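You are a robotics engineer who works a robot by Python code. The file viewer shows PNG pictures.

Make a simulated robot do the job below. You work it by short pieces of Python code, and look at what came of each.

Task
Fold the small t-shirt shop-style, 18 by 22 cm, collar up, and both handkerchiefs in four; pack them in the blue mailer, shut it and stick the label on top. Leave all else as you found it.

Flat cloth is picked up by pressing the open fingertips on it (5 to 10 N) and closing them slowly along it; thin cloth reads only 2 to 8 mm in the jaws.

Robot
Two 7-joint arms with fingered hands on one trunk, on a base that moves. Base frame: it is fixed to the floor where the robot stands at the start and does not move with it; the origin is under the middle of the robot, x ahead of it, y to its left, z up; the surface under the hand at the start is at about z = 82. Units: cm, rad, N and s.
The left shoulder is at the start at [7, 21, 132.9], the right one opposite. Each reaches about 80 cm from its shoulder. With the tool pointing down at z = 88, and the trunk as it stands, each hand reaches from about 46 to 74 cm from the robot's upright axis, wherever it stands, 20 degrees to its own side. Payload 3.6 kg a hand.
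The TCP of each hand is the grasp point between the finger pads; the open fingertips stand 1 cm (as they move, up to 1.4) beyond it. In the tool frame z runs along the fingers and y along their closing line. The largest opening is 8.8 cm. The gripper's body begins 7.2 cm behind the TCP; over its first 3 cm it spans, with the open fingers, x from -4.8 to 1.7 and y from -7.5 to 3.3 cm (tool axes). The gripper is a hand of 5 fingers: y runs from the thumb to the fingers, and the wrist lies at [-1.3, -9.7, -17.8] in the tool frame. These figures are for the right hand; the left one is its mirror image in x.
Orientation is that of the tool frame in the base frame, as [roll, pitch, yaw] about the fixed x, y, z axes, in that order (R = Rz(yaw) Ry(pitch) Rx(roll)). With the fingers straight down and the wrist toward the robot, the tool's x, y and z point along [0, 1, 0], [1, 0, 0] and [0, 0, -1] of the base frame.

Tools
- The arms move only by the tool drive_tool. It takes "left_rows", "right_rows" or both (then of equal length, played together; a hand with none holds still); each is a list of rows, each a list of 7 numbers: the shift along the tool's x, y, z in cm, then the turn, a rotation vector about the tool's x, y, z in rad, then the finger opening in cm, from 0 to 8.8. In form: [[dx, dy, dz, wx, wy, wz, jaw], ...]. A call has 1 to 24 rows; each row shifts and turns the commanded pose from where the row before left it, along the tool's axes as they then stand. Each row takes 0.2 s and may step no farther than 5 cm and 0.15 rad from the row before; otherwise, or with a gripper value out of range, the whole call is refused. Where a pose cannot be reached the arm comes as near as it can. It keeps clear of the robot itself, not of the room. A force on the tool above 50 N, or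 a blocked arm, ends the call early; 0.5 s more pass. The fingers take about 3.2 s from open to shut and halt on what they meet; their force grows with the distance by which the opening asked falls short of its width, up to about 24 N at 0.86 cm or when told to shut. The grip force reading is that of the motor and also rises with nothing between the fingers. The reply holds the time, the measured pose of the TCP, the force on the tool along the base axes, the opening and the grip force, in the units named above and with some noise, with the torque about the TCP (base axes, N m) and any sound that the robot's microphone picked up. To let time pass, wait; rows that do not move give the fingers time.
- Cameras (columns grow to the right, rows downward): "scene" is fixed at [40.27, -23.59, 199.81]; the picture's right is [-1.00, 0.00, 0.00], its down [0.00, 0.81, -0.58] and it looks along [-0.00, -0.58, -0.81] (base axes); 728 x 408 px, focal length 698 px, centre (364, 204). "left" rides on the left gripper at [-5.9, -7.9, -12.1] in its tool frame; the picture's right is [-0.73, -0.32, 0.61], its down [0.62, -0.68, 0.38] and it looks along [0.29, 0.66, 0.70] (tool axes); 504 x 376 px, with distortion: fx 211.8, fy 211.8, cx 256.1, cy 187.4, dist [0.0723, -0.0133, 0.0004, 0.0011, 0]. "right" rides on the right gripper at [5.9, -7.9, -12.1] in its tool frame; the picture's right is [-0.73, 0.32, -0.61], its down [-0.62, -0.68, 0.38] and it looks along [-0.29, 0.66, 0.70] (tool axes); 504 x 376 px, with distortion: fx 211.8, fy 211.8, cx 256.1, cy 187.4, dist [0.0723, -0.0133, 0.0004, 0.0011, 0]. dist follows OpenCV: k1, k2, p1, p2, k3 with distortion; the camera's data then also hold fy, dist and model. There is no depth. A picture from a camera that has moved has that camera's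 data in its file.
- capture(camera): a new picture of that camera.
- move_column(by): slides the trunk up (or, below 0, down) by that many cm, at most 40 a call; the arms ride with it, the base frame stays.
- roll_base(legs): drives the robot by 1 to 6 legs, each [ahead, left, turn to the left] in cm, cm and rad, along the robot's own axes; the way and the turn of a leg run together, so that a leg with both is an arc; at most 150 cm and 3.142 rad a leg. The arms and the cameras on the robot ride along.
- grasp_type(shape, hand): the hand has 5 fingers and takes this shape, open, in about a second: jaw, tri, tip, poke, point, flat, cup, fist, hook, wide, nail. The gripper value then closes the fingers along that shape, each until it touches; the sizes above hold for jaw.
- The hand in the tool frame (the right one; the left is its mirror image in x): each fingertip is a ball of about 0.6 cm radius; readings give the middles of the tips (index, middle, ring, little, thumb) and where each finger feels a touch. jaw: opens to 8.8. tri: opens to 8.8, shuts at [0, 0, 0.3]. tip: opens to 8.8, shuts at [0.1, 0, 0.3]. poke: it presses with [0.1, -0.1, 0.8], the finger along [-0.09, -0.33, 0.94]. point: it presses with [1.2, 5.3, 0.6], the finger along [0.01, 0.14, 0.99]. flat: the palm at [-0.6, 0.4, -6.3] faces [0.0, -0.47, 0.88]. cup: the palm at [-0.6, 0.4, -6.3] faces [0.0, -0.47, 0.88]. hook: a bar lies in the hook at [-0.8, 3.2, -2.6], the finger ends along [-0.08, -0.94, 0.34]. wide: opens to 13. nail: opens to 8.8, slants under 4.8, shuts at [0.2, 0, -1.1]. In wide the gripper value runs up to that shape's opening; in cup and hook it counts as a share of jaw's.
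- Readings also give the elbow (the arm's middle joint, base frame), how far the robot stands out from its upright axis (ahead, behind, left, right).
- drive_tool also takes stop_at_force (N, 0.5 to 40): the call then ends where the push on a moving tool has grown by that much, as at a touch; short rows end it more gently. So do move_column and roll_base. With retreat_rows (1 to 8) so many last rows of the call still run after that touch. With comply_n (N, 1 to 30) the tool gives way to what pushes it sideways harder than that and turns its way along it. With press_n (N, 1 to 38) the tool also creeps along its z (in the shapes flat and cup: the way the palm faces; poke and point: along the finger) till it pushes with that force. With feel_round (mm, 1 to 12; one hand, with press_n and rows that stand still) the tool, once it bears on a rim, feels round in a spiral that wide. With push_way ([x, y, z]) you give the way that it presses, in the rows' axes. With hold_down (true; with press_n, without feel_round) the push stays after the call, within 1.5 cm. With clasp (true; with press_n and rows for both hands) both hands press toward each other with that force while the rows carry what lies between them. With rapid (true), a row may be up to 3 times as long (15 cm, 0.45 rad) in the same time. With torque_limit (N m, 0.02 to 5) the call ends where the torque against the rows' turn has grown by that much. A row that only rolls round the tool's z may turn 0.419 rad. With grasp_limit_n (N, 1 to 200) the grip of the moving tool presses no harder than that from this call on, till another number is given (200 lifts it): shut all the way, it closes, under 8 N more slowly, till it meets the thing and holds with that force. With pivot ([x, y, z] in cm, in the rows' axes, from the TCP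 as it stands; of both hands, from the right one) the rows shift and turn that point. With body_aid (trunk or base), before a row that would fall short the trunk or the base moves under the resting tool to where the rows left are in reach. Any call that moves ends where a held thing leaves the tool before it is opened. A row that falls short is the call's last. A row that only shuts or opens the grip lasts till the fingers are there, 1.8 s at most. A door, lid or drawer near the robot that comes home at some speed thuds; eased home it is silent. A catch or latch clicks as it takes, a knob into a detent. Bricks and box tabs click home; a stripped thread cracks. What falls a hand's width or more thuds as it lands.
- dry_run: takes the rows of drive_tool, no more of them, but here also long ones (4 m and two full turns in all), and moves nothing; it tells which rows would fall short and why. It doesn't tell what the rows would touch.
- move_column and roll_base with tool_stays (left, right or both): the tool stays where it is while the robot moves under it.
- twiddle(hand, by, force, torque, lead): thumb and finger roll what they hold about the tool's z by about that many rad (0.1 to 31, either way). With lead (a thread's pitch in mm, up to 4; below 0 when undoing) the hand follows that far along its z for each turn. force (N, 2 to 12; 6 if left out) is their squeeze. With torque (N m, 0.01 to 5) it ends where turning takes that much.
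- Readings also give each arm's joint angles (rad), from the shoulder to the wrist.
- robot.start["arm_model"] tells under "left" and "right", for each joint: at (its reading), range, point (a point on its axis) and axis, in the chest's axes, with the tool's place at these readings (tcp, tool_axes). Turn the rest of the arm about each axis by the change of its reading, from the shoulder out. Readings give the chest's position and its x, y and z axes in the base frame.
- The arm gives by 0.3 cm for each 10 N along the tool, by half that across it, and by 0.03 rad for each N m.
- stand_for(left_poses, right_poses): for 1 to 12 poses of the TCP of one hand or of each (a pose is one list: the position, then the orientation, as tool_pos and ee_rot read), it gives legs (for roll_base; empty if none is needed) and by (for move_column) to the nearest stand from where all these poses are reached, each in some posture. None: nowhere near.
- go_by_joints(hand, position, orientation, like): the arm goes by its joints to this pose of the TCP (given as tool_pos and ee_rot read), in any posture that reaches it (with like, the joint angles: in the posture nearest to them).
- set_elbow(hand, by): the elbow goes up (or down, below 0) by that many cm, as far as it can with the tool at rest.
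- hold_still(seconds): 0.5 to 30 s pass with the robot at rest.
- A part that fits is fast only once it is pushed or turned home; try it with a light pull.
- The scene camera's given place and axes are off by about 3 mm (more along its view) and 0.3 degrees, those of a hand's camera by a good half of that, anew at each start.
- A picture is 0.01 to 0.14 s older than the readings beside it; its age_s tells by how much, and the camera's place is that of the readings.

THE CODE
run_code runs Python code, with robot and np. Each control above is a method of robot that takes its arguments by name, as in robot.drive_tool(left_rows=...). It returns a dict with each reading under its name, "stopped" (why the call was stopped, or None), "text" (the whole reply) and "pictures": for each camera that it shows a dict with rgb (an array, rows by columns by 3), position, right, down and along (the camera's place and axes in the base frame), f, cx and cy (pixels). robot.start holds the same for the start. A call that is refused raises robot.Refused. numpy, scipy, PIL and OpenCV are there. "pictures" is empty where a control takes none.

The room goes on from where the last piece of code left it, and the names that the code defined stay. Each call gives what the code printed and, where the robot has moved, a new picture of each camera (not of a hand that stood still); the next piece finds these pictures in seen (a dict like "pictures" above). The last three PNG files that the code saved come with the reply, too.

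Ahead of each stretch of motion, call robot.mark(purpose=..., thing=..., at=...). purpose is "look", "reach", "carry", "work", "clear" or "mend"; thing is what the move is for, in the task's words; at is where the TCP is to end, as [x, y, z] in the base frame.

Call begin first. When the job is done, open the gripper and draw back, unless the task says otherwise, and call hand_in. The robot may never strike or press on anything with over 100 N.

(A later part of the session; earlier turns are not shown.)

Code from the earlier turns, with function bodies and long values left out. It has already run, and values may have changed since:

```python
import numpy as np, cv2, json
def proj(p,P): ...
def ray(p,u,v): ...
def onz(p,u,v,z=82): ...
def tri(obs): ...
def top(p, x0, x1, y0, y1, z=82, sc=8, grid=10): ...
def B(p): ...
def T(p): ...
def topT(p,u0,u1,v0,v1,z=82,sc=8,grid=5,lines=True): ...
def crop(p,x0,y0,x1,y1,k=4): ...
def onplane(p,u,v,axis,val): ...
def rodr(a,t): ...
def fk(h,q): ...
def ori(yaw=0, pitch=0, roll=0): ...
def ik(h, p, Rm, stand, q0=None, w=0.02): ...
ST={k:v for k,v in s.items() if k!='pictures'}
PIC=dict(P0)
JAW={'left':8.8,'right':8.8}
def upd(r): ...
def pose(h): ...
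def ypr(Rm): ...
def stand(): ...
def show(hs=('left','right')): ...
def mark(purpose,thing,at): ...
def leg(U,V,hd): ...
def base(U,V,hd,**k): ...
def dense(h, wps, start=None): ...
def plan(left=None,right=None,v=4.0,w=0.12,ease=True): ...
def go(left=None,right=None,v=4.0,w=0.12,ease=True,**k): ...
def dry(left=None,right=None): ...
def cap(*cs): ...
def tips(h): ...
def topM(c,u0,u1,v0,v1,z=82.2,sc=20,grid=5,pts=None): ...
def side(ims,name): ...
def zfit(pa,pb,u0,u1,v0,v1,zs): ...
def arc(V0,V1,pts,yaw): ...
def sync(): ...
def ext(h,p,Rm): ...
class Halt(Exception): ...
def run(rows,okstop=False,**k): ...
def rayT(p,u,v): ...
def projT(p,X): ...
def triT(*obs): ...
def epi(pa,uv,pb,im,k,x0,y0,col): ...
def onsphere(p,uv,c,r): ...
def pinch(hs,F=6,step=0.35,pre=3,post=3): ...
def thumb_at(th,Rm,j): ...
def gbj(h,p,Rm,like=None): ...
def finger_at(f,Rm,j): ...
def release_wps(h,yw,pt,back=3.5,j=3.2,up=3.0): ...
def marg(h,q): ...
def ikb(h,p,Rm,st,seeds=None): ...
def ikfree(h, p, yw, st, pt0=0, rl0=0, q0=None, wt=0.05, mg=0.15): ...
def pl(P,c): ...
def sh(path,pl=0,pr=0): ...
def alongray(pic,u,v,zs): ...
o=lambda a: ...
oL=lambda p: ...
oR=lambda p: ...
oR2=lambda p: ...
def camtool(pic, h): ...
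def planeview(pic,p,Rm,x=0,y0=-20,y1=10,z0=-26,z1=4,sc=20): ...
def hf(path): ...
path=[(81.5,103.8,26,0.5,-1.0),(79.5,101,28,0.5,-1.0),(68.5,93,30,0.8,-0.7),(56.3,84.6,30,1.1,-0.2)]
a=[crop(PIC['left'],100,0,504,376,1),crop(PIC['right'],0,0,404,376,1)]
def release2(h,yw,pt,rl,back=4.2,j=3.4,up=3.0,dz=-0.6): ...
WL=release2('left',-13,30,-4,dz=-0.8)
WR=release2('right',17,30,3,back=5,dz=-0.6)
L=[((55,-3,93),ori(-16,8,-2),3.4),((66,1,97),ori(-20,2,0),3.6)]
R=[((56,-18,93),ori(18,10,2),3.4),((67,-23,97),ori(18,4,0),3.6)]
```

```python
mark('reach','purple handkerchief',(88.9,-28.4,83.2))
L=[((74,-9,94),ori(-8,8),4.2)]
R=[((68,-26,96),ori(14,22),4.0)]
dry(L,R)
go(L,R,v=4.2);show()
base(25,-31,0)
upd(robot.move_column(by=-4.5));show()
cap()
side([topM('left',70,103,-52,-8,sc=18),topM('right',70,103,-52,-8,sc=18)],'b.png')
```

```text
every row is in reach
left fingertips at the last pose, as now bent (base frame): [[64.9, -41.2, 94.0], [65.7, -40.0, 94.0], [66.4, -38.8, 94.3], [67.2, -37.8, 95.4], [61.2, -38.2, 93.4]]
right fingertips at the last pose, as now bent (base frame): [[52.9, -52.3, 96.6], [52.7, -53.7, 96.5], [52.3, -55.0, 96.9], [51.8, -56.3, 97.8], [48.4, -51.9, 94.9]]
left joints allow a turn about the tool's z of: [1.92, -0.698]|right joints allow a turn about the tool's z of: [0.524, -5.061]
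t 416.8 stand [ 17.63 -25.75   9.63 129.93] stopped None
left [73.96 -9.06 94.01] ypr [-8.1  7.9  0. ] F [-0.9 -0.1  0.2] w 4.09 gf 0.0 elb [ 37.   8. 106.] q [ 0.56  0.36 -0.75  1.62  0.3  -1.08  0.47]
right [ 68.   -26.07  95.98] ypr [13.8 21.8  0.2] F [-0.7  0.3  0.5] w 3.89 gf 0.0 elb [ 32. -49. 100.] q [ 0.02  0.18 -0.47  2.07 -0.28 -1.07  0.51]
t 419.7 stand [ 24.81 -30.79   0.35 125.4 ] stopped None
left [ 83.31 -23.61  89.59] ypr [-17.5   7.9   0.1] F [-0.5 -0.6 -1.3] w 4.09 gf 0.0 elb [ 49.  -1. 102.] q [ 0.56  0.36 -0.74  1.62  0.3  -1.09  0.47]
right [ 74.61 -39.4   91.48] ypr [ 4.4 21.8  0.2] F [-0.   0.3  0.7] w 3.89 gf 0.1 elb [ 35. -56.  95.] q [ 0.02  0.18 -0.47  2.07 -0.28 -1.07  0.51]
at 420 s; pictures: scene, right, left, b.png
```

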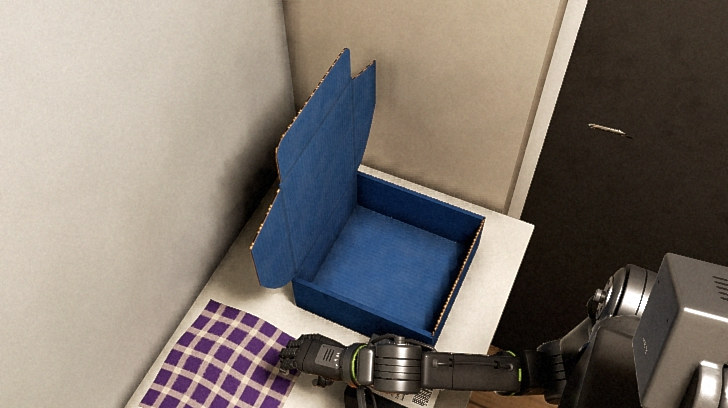

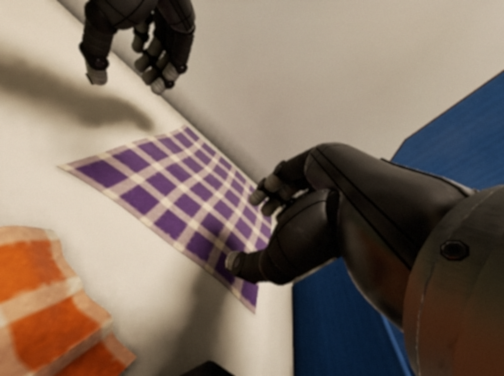

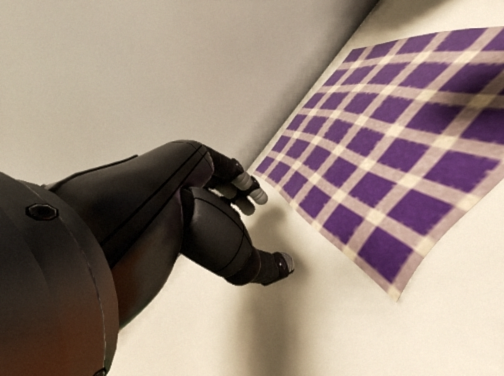

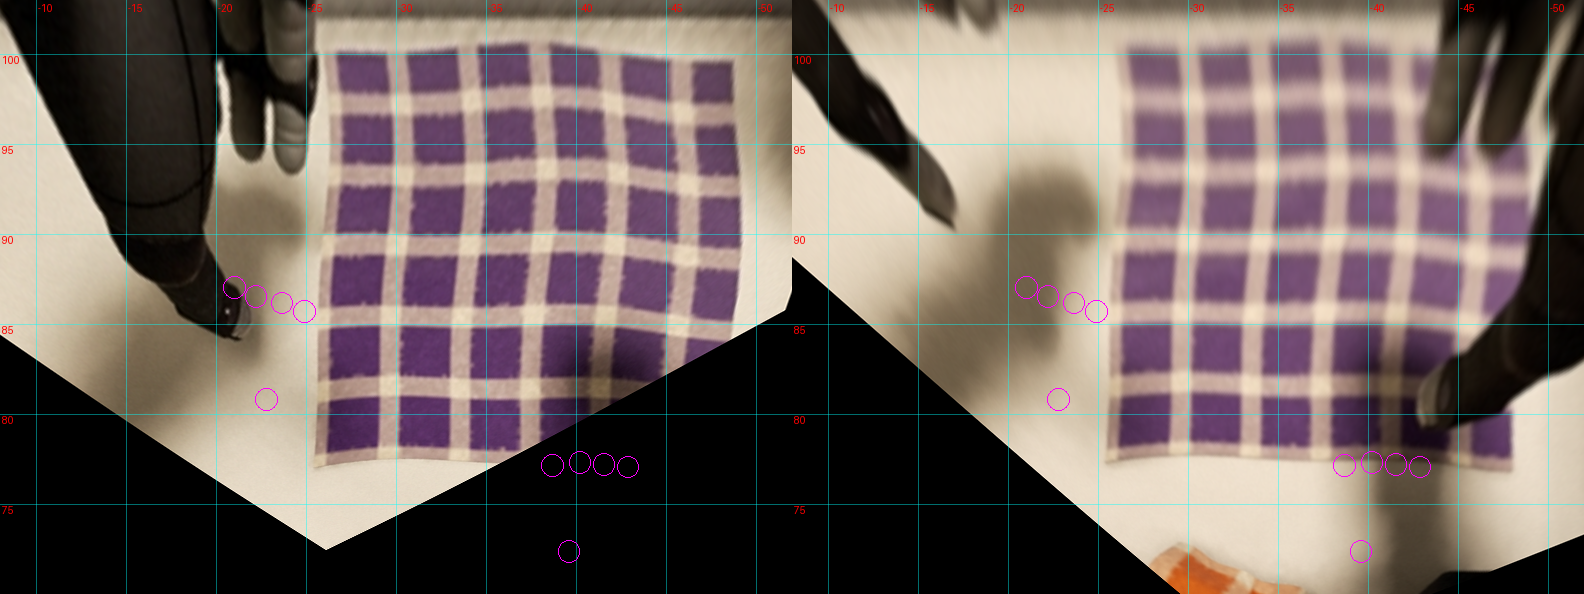

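```python
L=[((88,-28,86),ori(-10,1),4.2),((88.85,-29.0,83.45),ori(-8,-0.6),4.2)]
dry(left=L)
go(left=L,v=[3.5,1.6]);show(['left'])
mark('carry','purple handkerchief',(88.85,-17.6,83.0))
r=run({'left_rows':[[0,0,0,0,0,0,4.2]]*2},press_n=5)
p,Rm=pose('left')
go(left=[((88.85,-17.6,p[2]),ori(-8,-0.6),4.2)],v=1.4,press_n=5);show(['left'])
cap()
side([topM('left',70,103,-45,-8,sc=18),topM('right',70,103,-45,-8,sc=18)],'b.png')
```

```text
every row is in reach
left fingertips at the last pose, as now bent (base frame): [[70.2, -65.7, 83.1], [70.9, -64.6, 83.1], [71.7, -63.4, 83.4], [72.6, -62.4, 84.4], [65.9, -62.4, 83.1]]
left joints allow a turn about the tool's z of: [0.873, -0.873]
t 421.2 stand [ 24.81 -30.79   0.35 125.44] stopped None
left [ 88.86 -29.02  83.46] ypr [-7.9 -0.4  0.1] F [-0.9 -0.7 -0.9] w 4.09 gf 0.0 elb [ 54. -11. 105.] q [ 0.76  0.01 -0.77  0.96  0.19 -0.99  0.56]
left joints allow a turn about the tool's z of: [0.873, -0.698]
left joints allow a turn about the tool's z of: [0.873, -1.222]
t 424.6 stand [ 24.81 -30.79   0.35 125.45] stopped None
left [ 88.94 -17.74  83.03] ypr [-8.2 -0.2 -0.2] F [-1.  -2.1  5.8] w 4.16 gf 0.0 elb [ 53.  -4. 103.] q [ 0.68  0.25 -0.68  1.11  0.36 -0.96  0.38]
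at 425 s; pictures: scene, left, b.png
```

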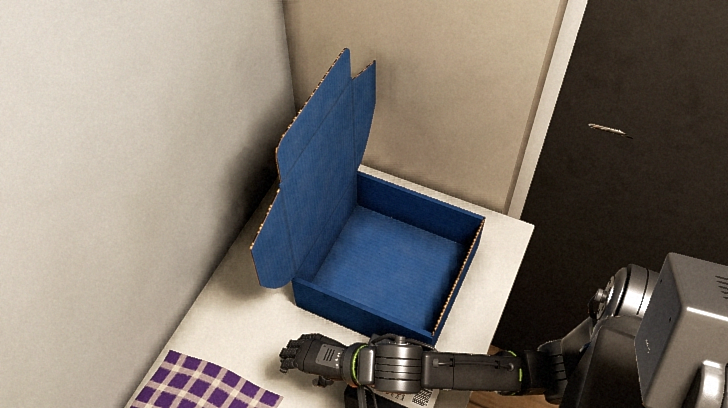

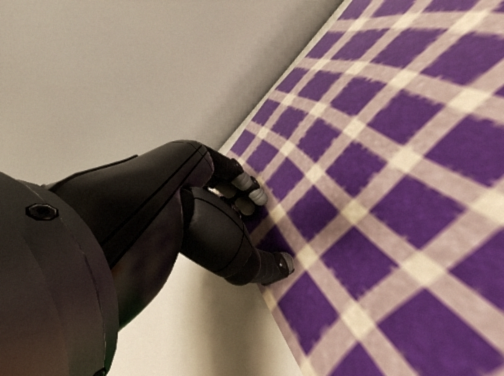

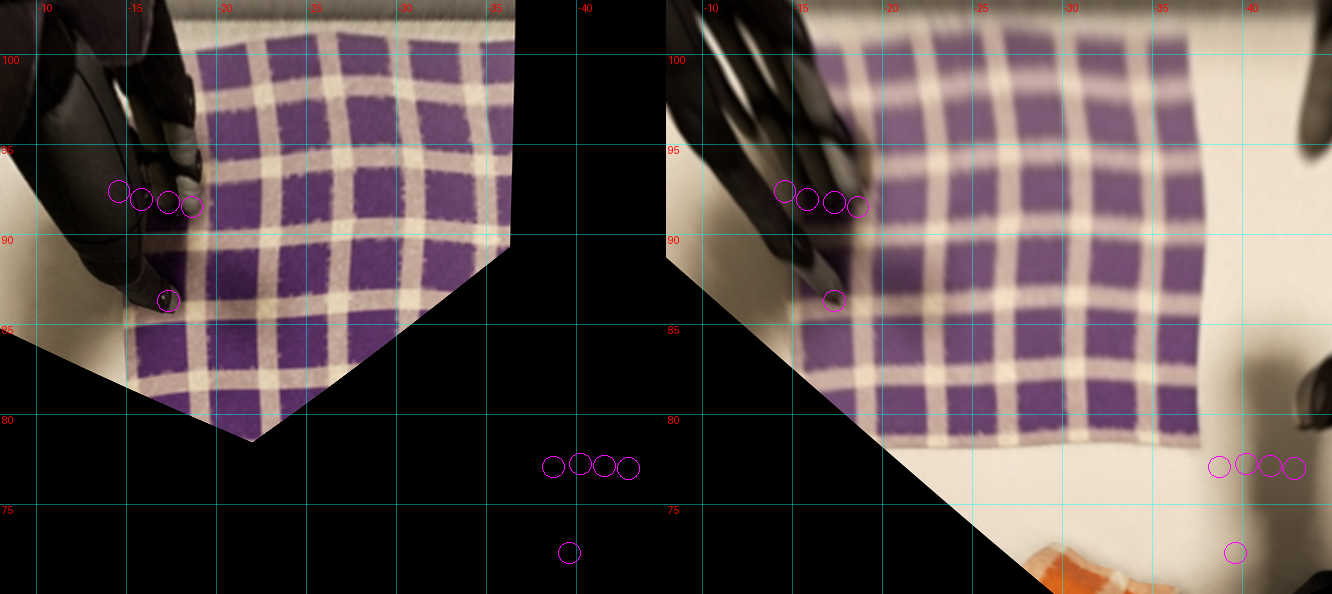

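```python
mark('reach','purple handkerchief',(89.5,-34.6,83.1))
R=[((84,-36,88),ori(7,8),4.2),((89,-34.7,85),ori(8,0),4.2),((89.5,-34.6,83.3),ori(8,-0.6),4.2)]
dry(right=R)
go(right=R,v=[4,3,1.5]);show()
r=pinch(['left','right'],F=7.5,step=0.38)
cap('left','right')
side([crop(PIC['left'],100,0,504,376,2),crop(PIC['right'],0,0,404,376,2)],'a.png')
side([topM('left',70,103,-45,-8,sc=18),topM('right',70,103,-45,-8,sc=18)],'b.png')
```

```text
every row is in reach
right fingertips at the last pose, as now bent (base frame): [[69.1, -69.4, 82.9], [68.7, -70.8, 82.8], [68.3, -72.1, 83.2], [68.1, -73.4, 84.2], [64.0, -68.4, 83.1]]
right joints allow a turn about the tool's z of: [0.873, -0.873]
t 426.5 stand [ 24.81 -30.79   0.35 125.41] stopped None
left [ 88.95 -17.7   83.01] ypr [-8.1 -0.2 -0.1] F [-0.5 -2.3  5.5] w 4.2 gf 0.0 elb [ 52.  -4. 103.] q [ 0.68  0.26 -0.68  1.12  0.36 -0.96  0.38]
right [ 89.49 -34.55  83.31] ypr [ 8.3 -0.6 -0.1] F [0.4 0.4 0.4] w 4.05 gf 0.0 elb [ 55. -51. 104.] q [ 0.74  0.04 -0.72  0.97  0.2  -0.98  0.5 ]
left joints allow a turn about the tool's z of: [0.873, -1.222]|right joints allow a turn about the tool's z of: [0.873, -0.873]|stopped in row 14 (left hand): the held thing left the tool; the commanded pose is now the measured one
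STOP stopped in row 14 (left hand): the held thing left the tool; the commanded pose is now the measured one
t 430.4 stand [ 24.81 -30.79   0.35 125.4 ] stopped stopped in row 14 (left hand): the held thing left the tool; the commanded pose is now the measured one
left [ 88.97 -17.71  83.  ] ypr [-8.  -0.3 -0.3] F [-2.  -0.4  6.7] w 0.0 gf 0.0 elb [ 53.  -4. 103.] q [ 0.68  0.25 -0.68  1.11  0.36 -0.96  0.38]
right [ 89.64 -34.51  83.01] ypr [ 8.3 -0.1 -0. ] F [-0.1  0.2  1.9] w 0.53 gf 23.4 elb [ 55. -51. 104.] q [ 0.75  0.04 -0.72  0.95  0.2  -0.96  0.5 ]
[[-0.66, 0.39, 0.36], [0.93, 0.55, 0.29], [2.29, 0.06, 0.12], [3.53, 0.31, -1.02], [0.11, 0.48, 0.02]] []
[[0.86, 0.88, 0.32], [-0.98, 0.76, 0.23], [-2.3, 0.38, -0.08], [-3.69, 0.44, -0.95], [0.2, 0.08, -0.1]] []
at 431 s; pictures: scene, right, left, a.png, b.png
```

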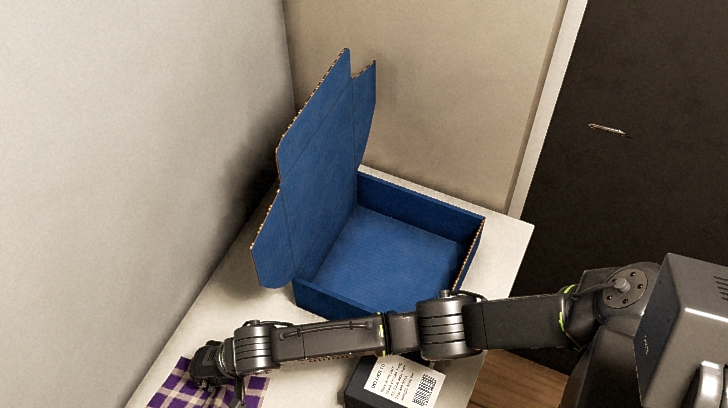

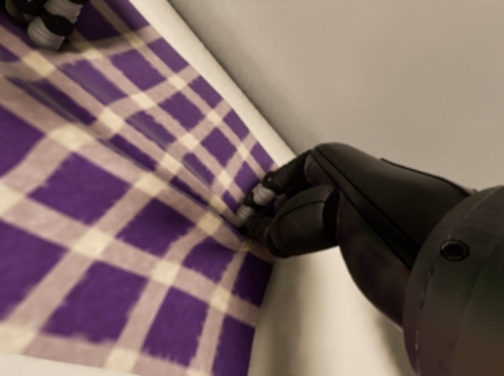

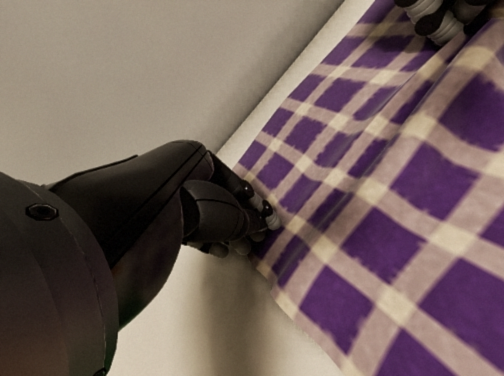

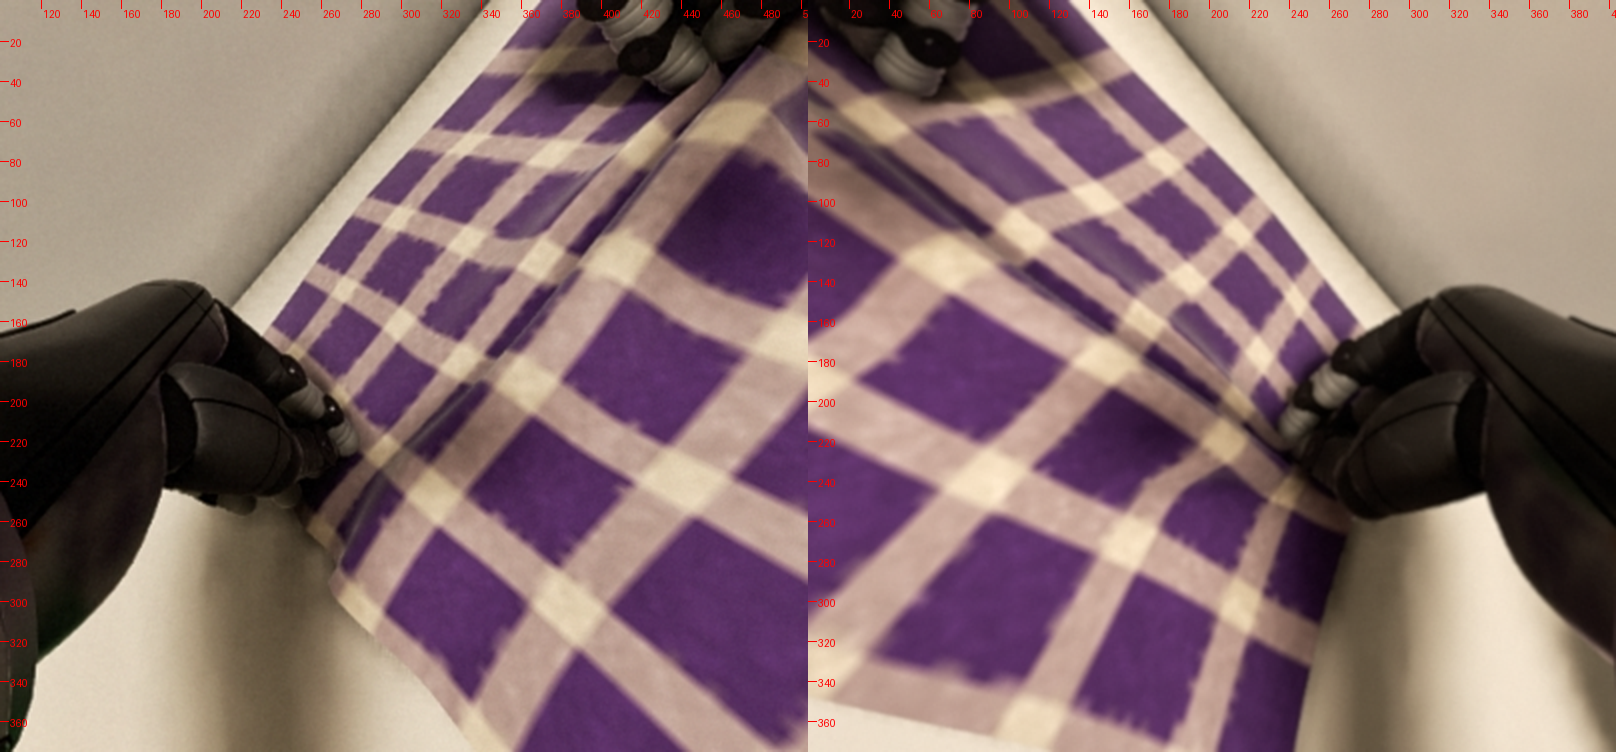

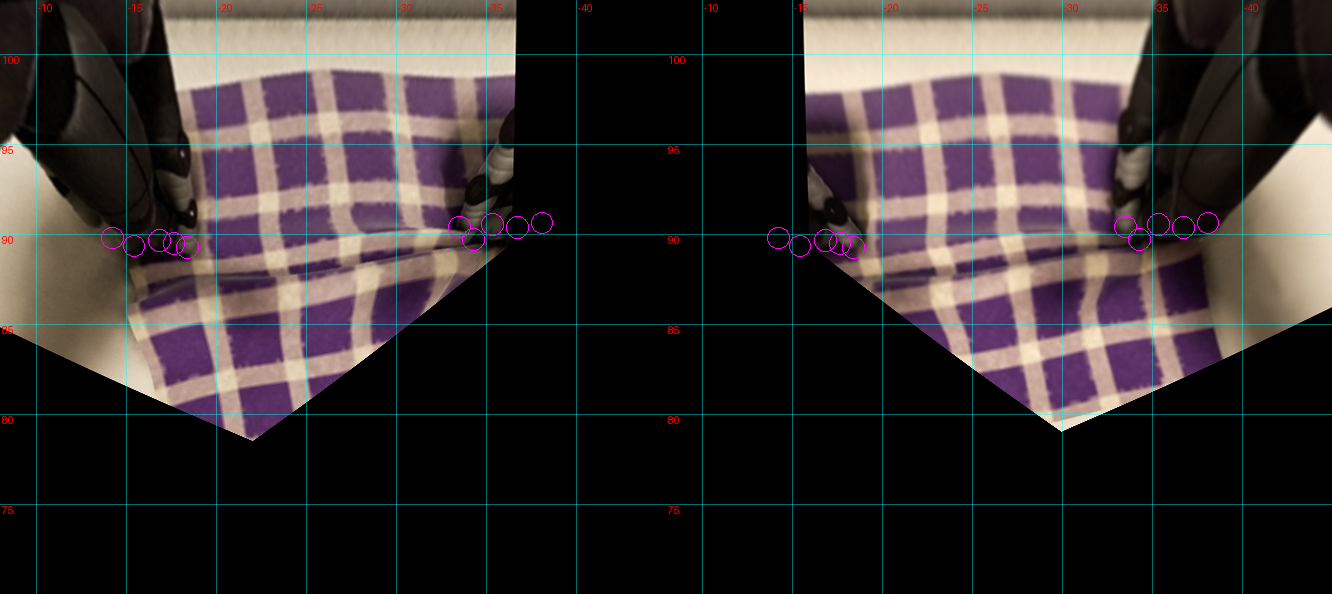

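```python
mark('mend','purple handkerchief',(87.6,-18.3,83.1))
JAW['left']=0
go(left=[((88.8,-17.8,84.3),ori(-8,0),0.5),((87.7,-18.2,85.2),ori(-6,0.3),3.9),((87.6,-18.3,83.4),ori(-6,0.4),3.9)],v=[0.6,0.25,0.8],okstop=True)
show(['left'])
r=pinch(['left'],F=7.5,step=0.35)
cap('left','right')
side([crop(PIC['left'],100,0,504,376,2),crop(PIC['right'],0,0,404,376,2)],'a.png')
side([topM('left',70,103,-45,-8,sc=18),topM('right',70,103,-45,-8,sc=18)],'b.png');show(['right'])
```

```text
left joints allow a turn about the tool's z of: [1.222, -1.396]
t 434.4 stand [ 24.81 -30.79   0.35 125.4 ] stopped None
left [ 87.54 -18.19  83.09] ypr [-6.2  0.3  0.2] F [-0.7 -0.6 -1. ] w 3.59 gf 0.1 elb [ 51.  -4. 102.] q [ 0.63  0.27 -0.68  1.22  0.29 -1.01  0.46]
left joints allow a turn about the tool's z of: [1.222, -1.396]|stopped in row 6 (left hand): the held thing left the tool; the commanded pose is now the measured one
STOP stopped in row 6 (left hand): the held thing left the tool; the commanded pose is now the measured one
t 436.5 stand [ 24.81 -30.79   0.35 125.4 ] stopped stopped in row 6 (left hand): the held thing left the tool; the commanded pose is now the measured one
left [ 87.79 -18.3   83.02] ypr [-6.3  0.8  0.1] F [-0.9 -0.1  4.4] w 2.93 gf 0.2 elb [ 51.  -4. 102.] q [ 0.63  0.26 -0.68  1.21  0.28 -0.99  0.46]
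[[-0.48, 2.27, 0.46], [0.94, 2.07, 0.33], [2.3, 2.04, 0.2], [3.57, 2.21, -1.01], [-0.06, -1.98, 0.16]] []
t 436.5 stand [ 24.81 -30.79   0.35 125.4 ] stopped stopped in row 6 (left hand): the held thing left the tool; the commanded pose is now the measured one
right [ 89.64 -34.49  83.16] ypr [ 8.3 -0.2  0. ] F [-0.3  0.3  2.1] w 0.0 gf 24.3 elb [ 55. -51. 104.] q [ 0.74  0.04 -0.72  0.96  0.2  -0.96  0.5 ]
at 437 s; pictures: scene, left, a.png, b.png
```

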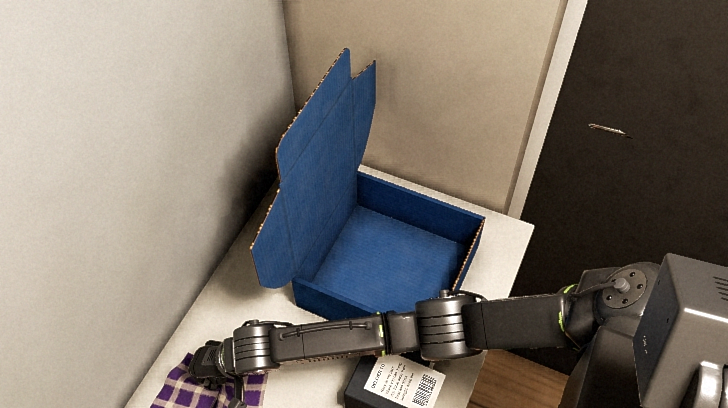

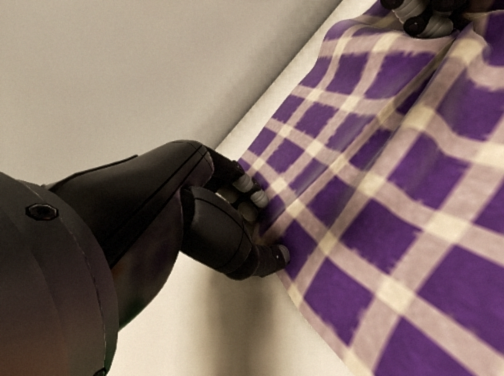

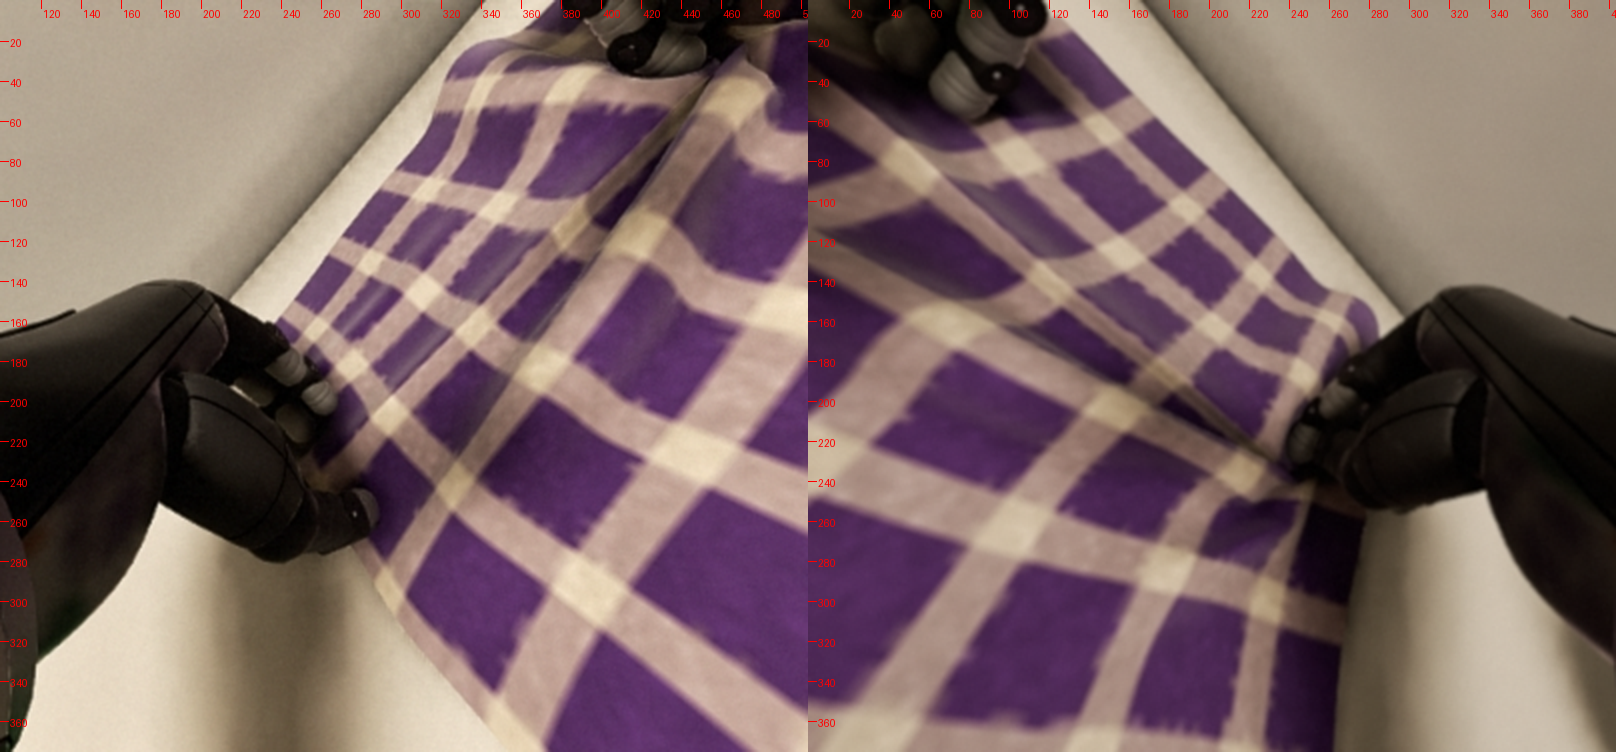

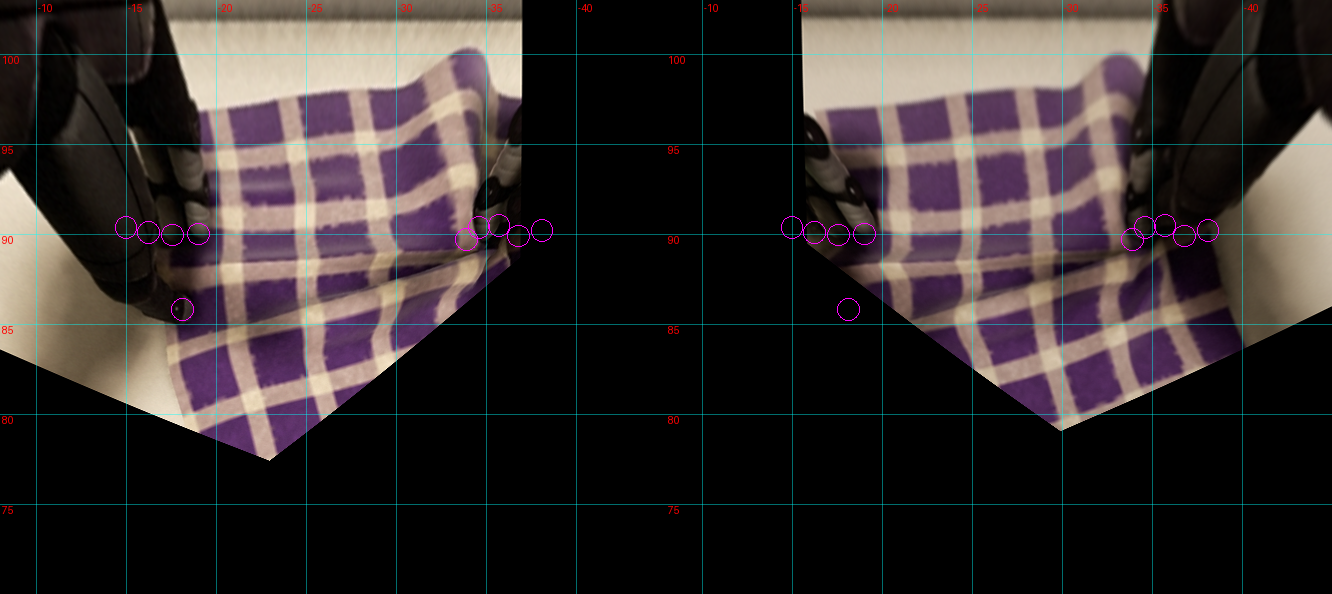

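```python
print(ST['right_fingertips'])
JAW['left']=3.0
go(left=[((87.7,-18.4,84.4),ori(-8,0.3),3.4),((87.5,-19.9,84.6),ori(-11,0.2),4.2),((87.5,-20.0,83.4),ori(-12,0.2),4.2)],v=[0.7,0.5,0.7],okstop=True)
def pinch2(hs,F=7.5,step=0.38,pre=3):
    r=pinch(hs,F=F,step=step,pre=pre)
    k=0
    while r['stopped'] and 'left the tool' in r['stopped'] and k<3 and max(ST[h+'_grip_width'] for h in hs)>1.3:
        for h in hs: JAW[h]=ST[h+'_grip_width']
        r=pinch(hs,F=F,step=step,pre=1);k+=1
    return r
r=pinch2(['left'],F=8)
cap('left','right')
side([crop(PIC['left'],100,0,504,376,2),crop(PIC['right'],0,0,404,376,2)],'a.png')
side([topM('left',70,103,-45,-8,sc=18),topM('right',70,103,-45,-8,sc=18)],'b.png');show(['right'])
```

```text
[[0.55, 0.12, 0.22], [-1.35, 0.65, 0.35], [-2.33, -0.08, -0.01], [-3.65, 0.01, -1.0], [-0.22, 0.7, -0.35]]
left joints allow a turn about the tool's z of: [1.047, -0.873]
left joints allow a turn about the tool's z of: [1.047, -0.873]
t 443.0 stand [ 24.81 -30.79   0.35 125.41] stopped None
left [ 87.43 -20.17  82.9 ] ypr [-12.1   0.5  -0.2] F [-1.6 -2.   8.3] w 0.84 gf 23.5 elb [ 52.  -4. 102.] q [ 0.64  0.25 -0.7   1.19  0.35 -0.97  0.36]
[[-0.56, 1.05, 0.19], [0.92, 0.75, 0.06], [2.24, 0.6, -0.02], [3.58, 0.83, -0.98], [-0.1, 0.15, -0.25]] []
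t 443.0 stand [ 24.81 -30.79   0.35 125.41] stopped None
right [ 89.62 -34.53  83.18] ypr [ 8.3 -0.2  0. ] F [0.2 0.2 1.1] w 0.0 gf 24.0 elb [ 55. -51. 104.] q [ 0.75  0.04 -0.72  0.95  0.2  -0.96  0.5 ]
at 443 s; pictures: scene, left, a.png, b.png
```

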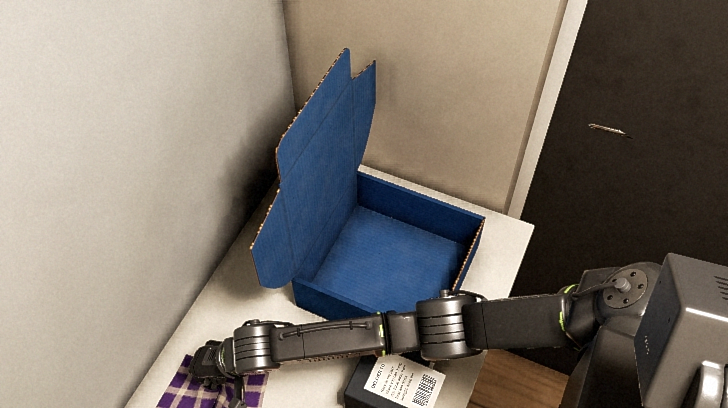

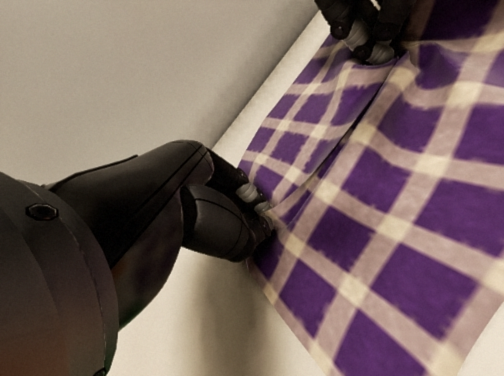

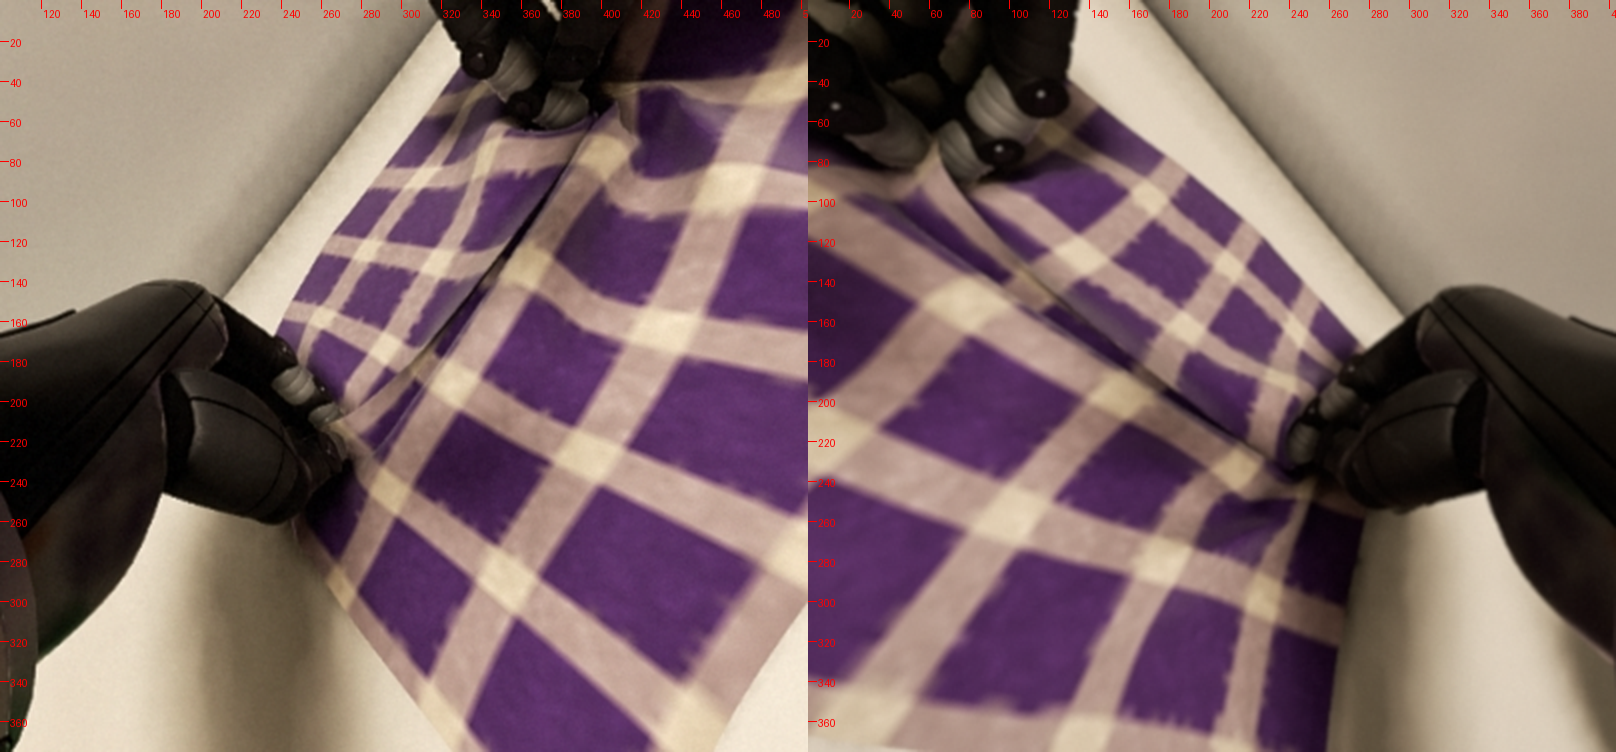

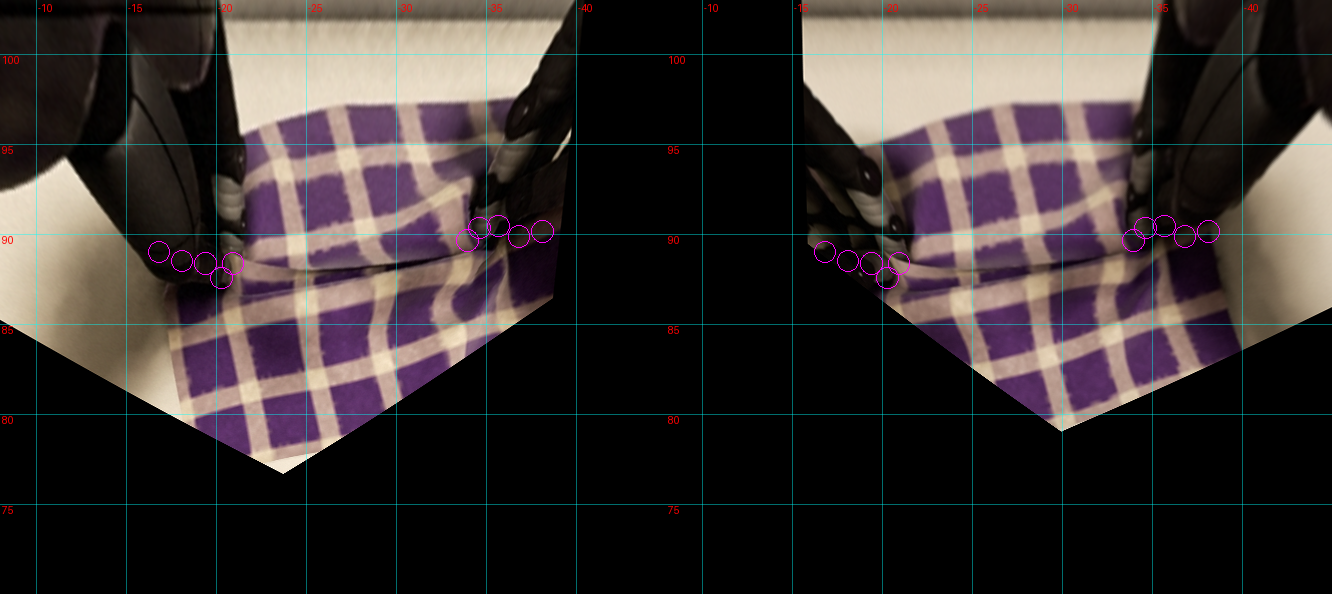

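```python
mark('work','purple handkerchief',(79,-34.6,94))
L=[((86.5,-19.8,86),ori(-11,1),0),((82.5,-19.3,91),ori(-9,4),0),((79,-19.2,94.3),ori(-9,5),0)]
R=[((87.8,-34.6,86),ori(7,1),0),((83,-34.6,90.7),ori(7,4),0),((79,-34.6,93.8),ori(7,5),0)]
dry(L,R)
go(L[:1],R[:1],v=1.6);show()
go(L[1:],R[1:],v=2.4);show()
cap('left','right')
side([crop(PIC['left'],100,0,504,376,2),crop(PIC['right'],0,0,404,376,2)],'a.png')
```

```text
every row is in reach
left fingertips at the last pose, as now bent (base frame): [[64.2, -51.8, 93.7], [64.7, -50.5, 93.8], [65.3, -49.2, 93.9], [66.1, -48.2, 94.9], [63.6, -51.0, 94.1]]
right fingertips at the last pose, as now bent (base frame): [[57.2, -64.3, 93.5], [57.2, -66.2, 93.3], [56.1, -66.9, 93.7], [55.8, -68.2, 94.7], [57.5, -65.2, 94.1]]
left joints allow a turn about the tool's z of: [1.396, -0.873]|right joints allow a turn about the tool's z of: [0.873, -1.222]
t 444.7 stand [ 24.81 -30.79   0.35 125.4 ] stopped None
left [ 86.47 -19.62  85.55] ypr [-10.8   0.4   0.1] F [-1.4 -0.3 -1.5] w 0.44 gf 23.9 elb [ 51.  -3. 102.] q [ 0.62  0.29 -0.68  1.34  0.33 -1.08  0.41]
right [ 87.83 -34.55  85.94] ypr [ 6.9  1.2 -0.1] F [ 0.5  0.5 -0.6] w 0.0 gf 21.0 elb [ 53. -53. 103.] q [ 0.68  0.1  -0.71  1.2   0.15 -1.1   0.56]
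left joints allow a turn about the tool's z of: [2.443, 0.0]|right joints allow a turn about the tool's z of: [0.0, -2.443]
t 446.7 stand [ 24.81 -30.79   0.35 125.43] stopped None
left [ 79.03 -19.21  94.23] ypr [-9.2  5.1  0.1] F [-0.6 -0.5 -1. ] w 0.24 gf 24.4 elb [ 47.   2. 101.] q [ 0.48  0.44 -0.62  1.92  0.27 -1.38  0.56]
right [ 78.98 -34.68  93.79] ypr [7.1 4.9 0.1] F [0.6 0.2 0.1] w 0.0 gf 3.7 elb [ 53. -62. 105.] q [ 0.74  0.41 -1.02  1.83  0.26 -1.4   0.94]
at 447 s; pictures: scene, right, left, a.png
```

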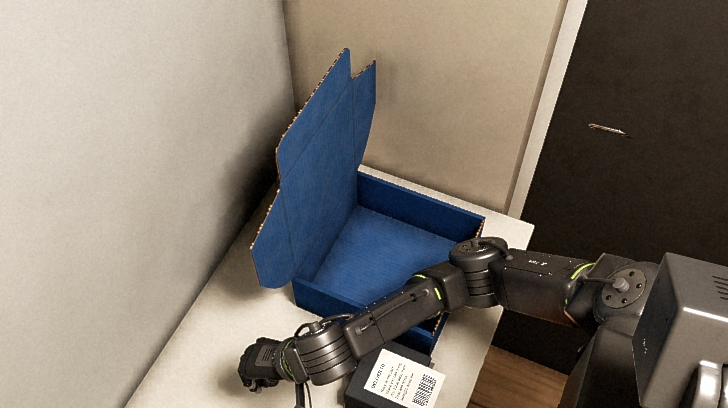

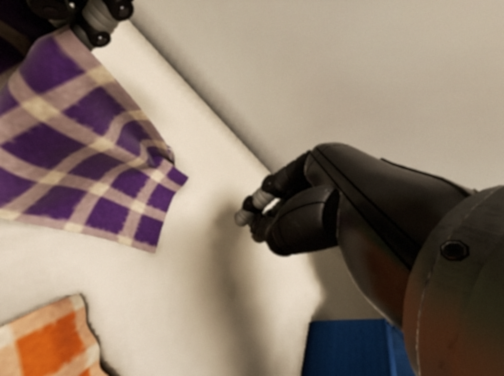

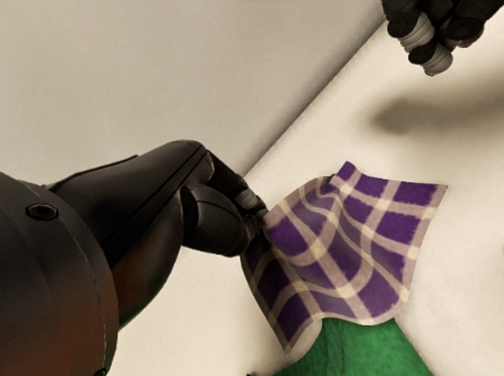

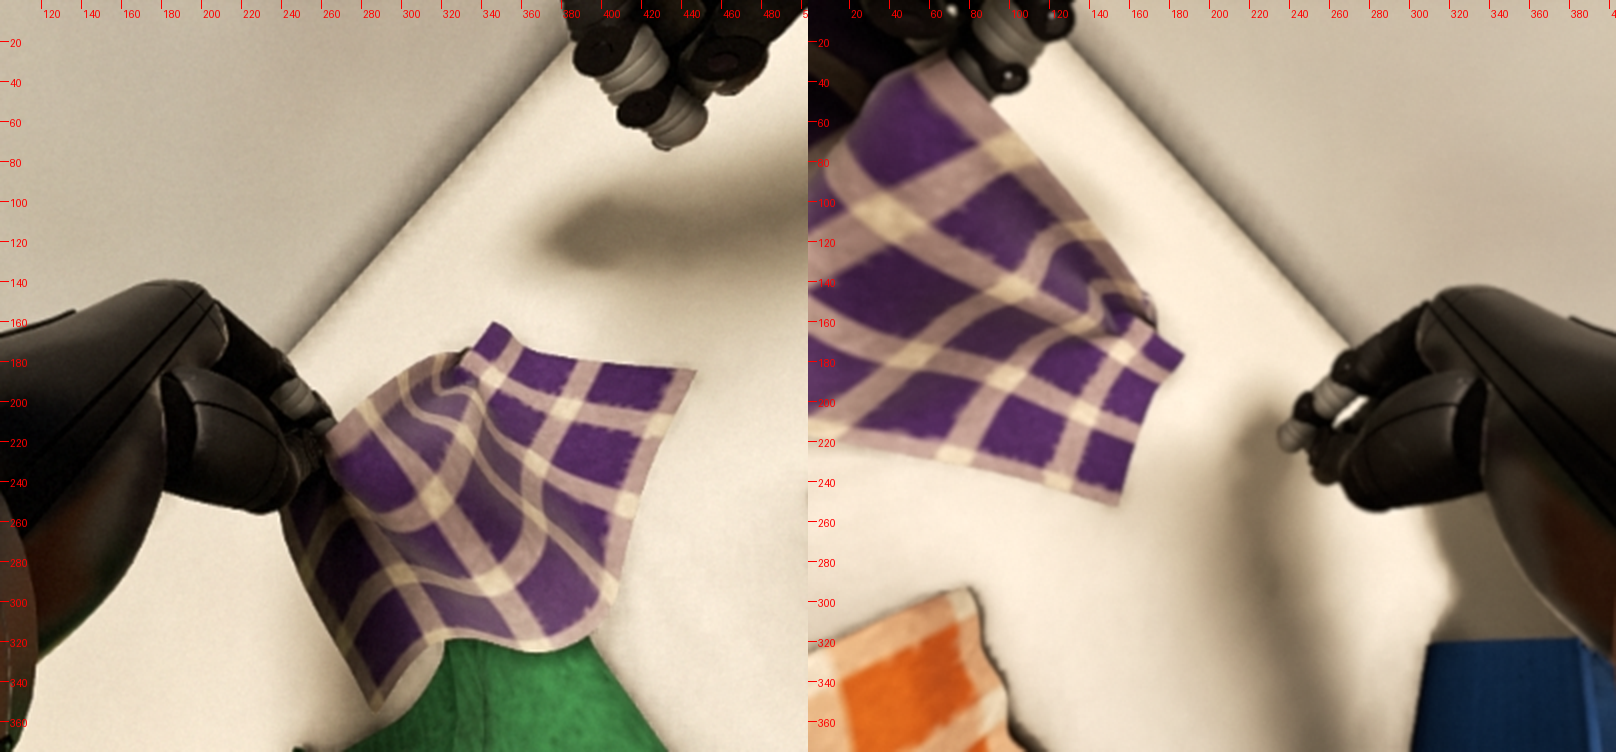

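```python
cap()
side([topM('left',68,100,-45,-8,sc=20),topM('right',68,100,-45,-8,sc=20)],'b.png')
side([crop(PIC['left'],280,140,460,280,5),crop(PIC['right'],60,90,220,260,5)],'a.png')
print(triT((PIC['left'],346,160),(PIC['right'],187,177)),triT((PIC['left'],447,185),(PIC['right'],155,252)))
```

```text
(array([ 85.24, -28.42,  85.29]), [0.01, 0.01]) (array([ 77.79, -31.61,  82.92]), [0.16, 0.16])
at 447 s; pictures: b.png, a.png
```

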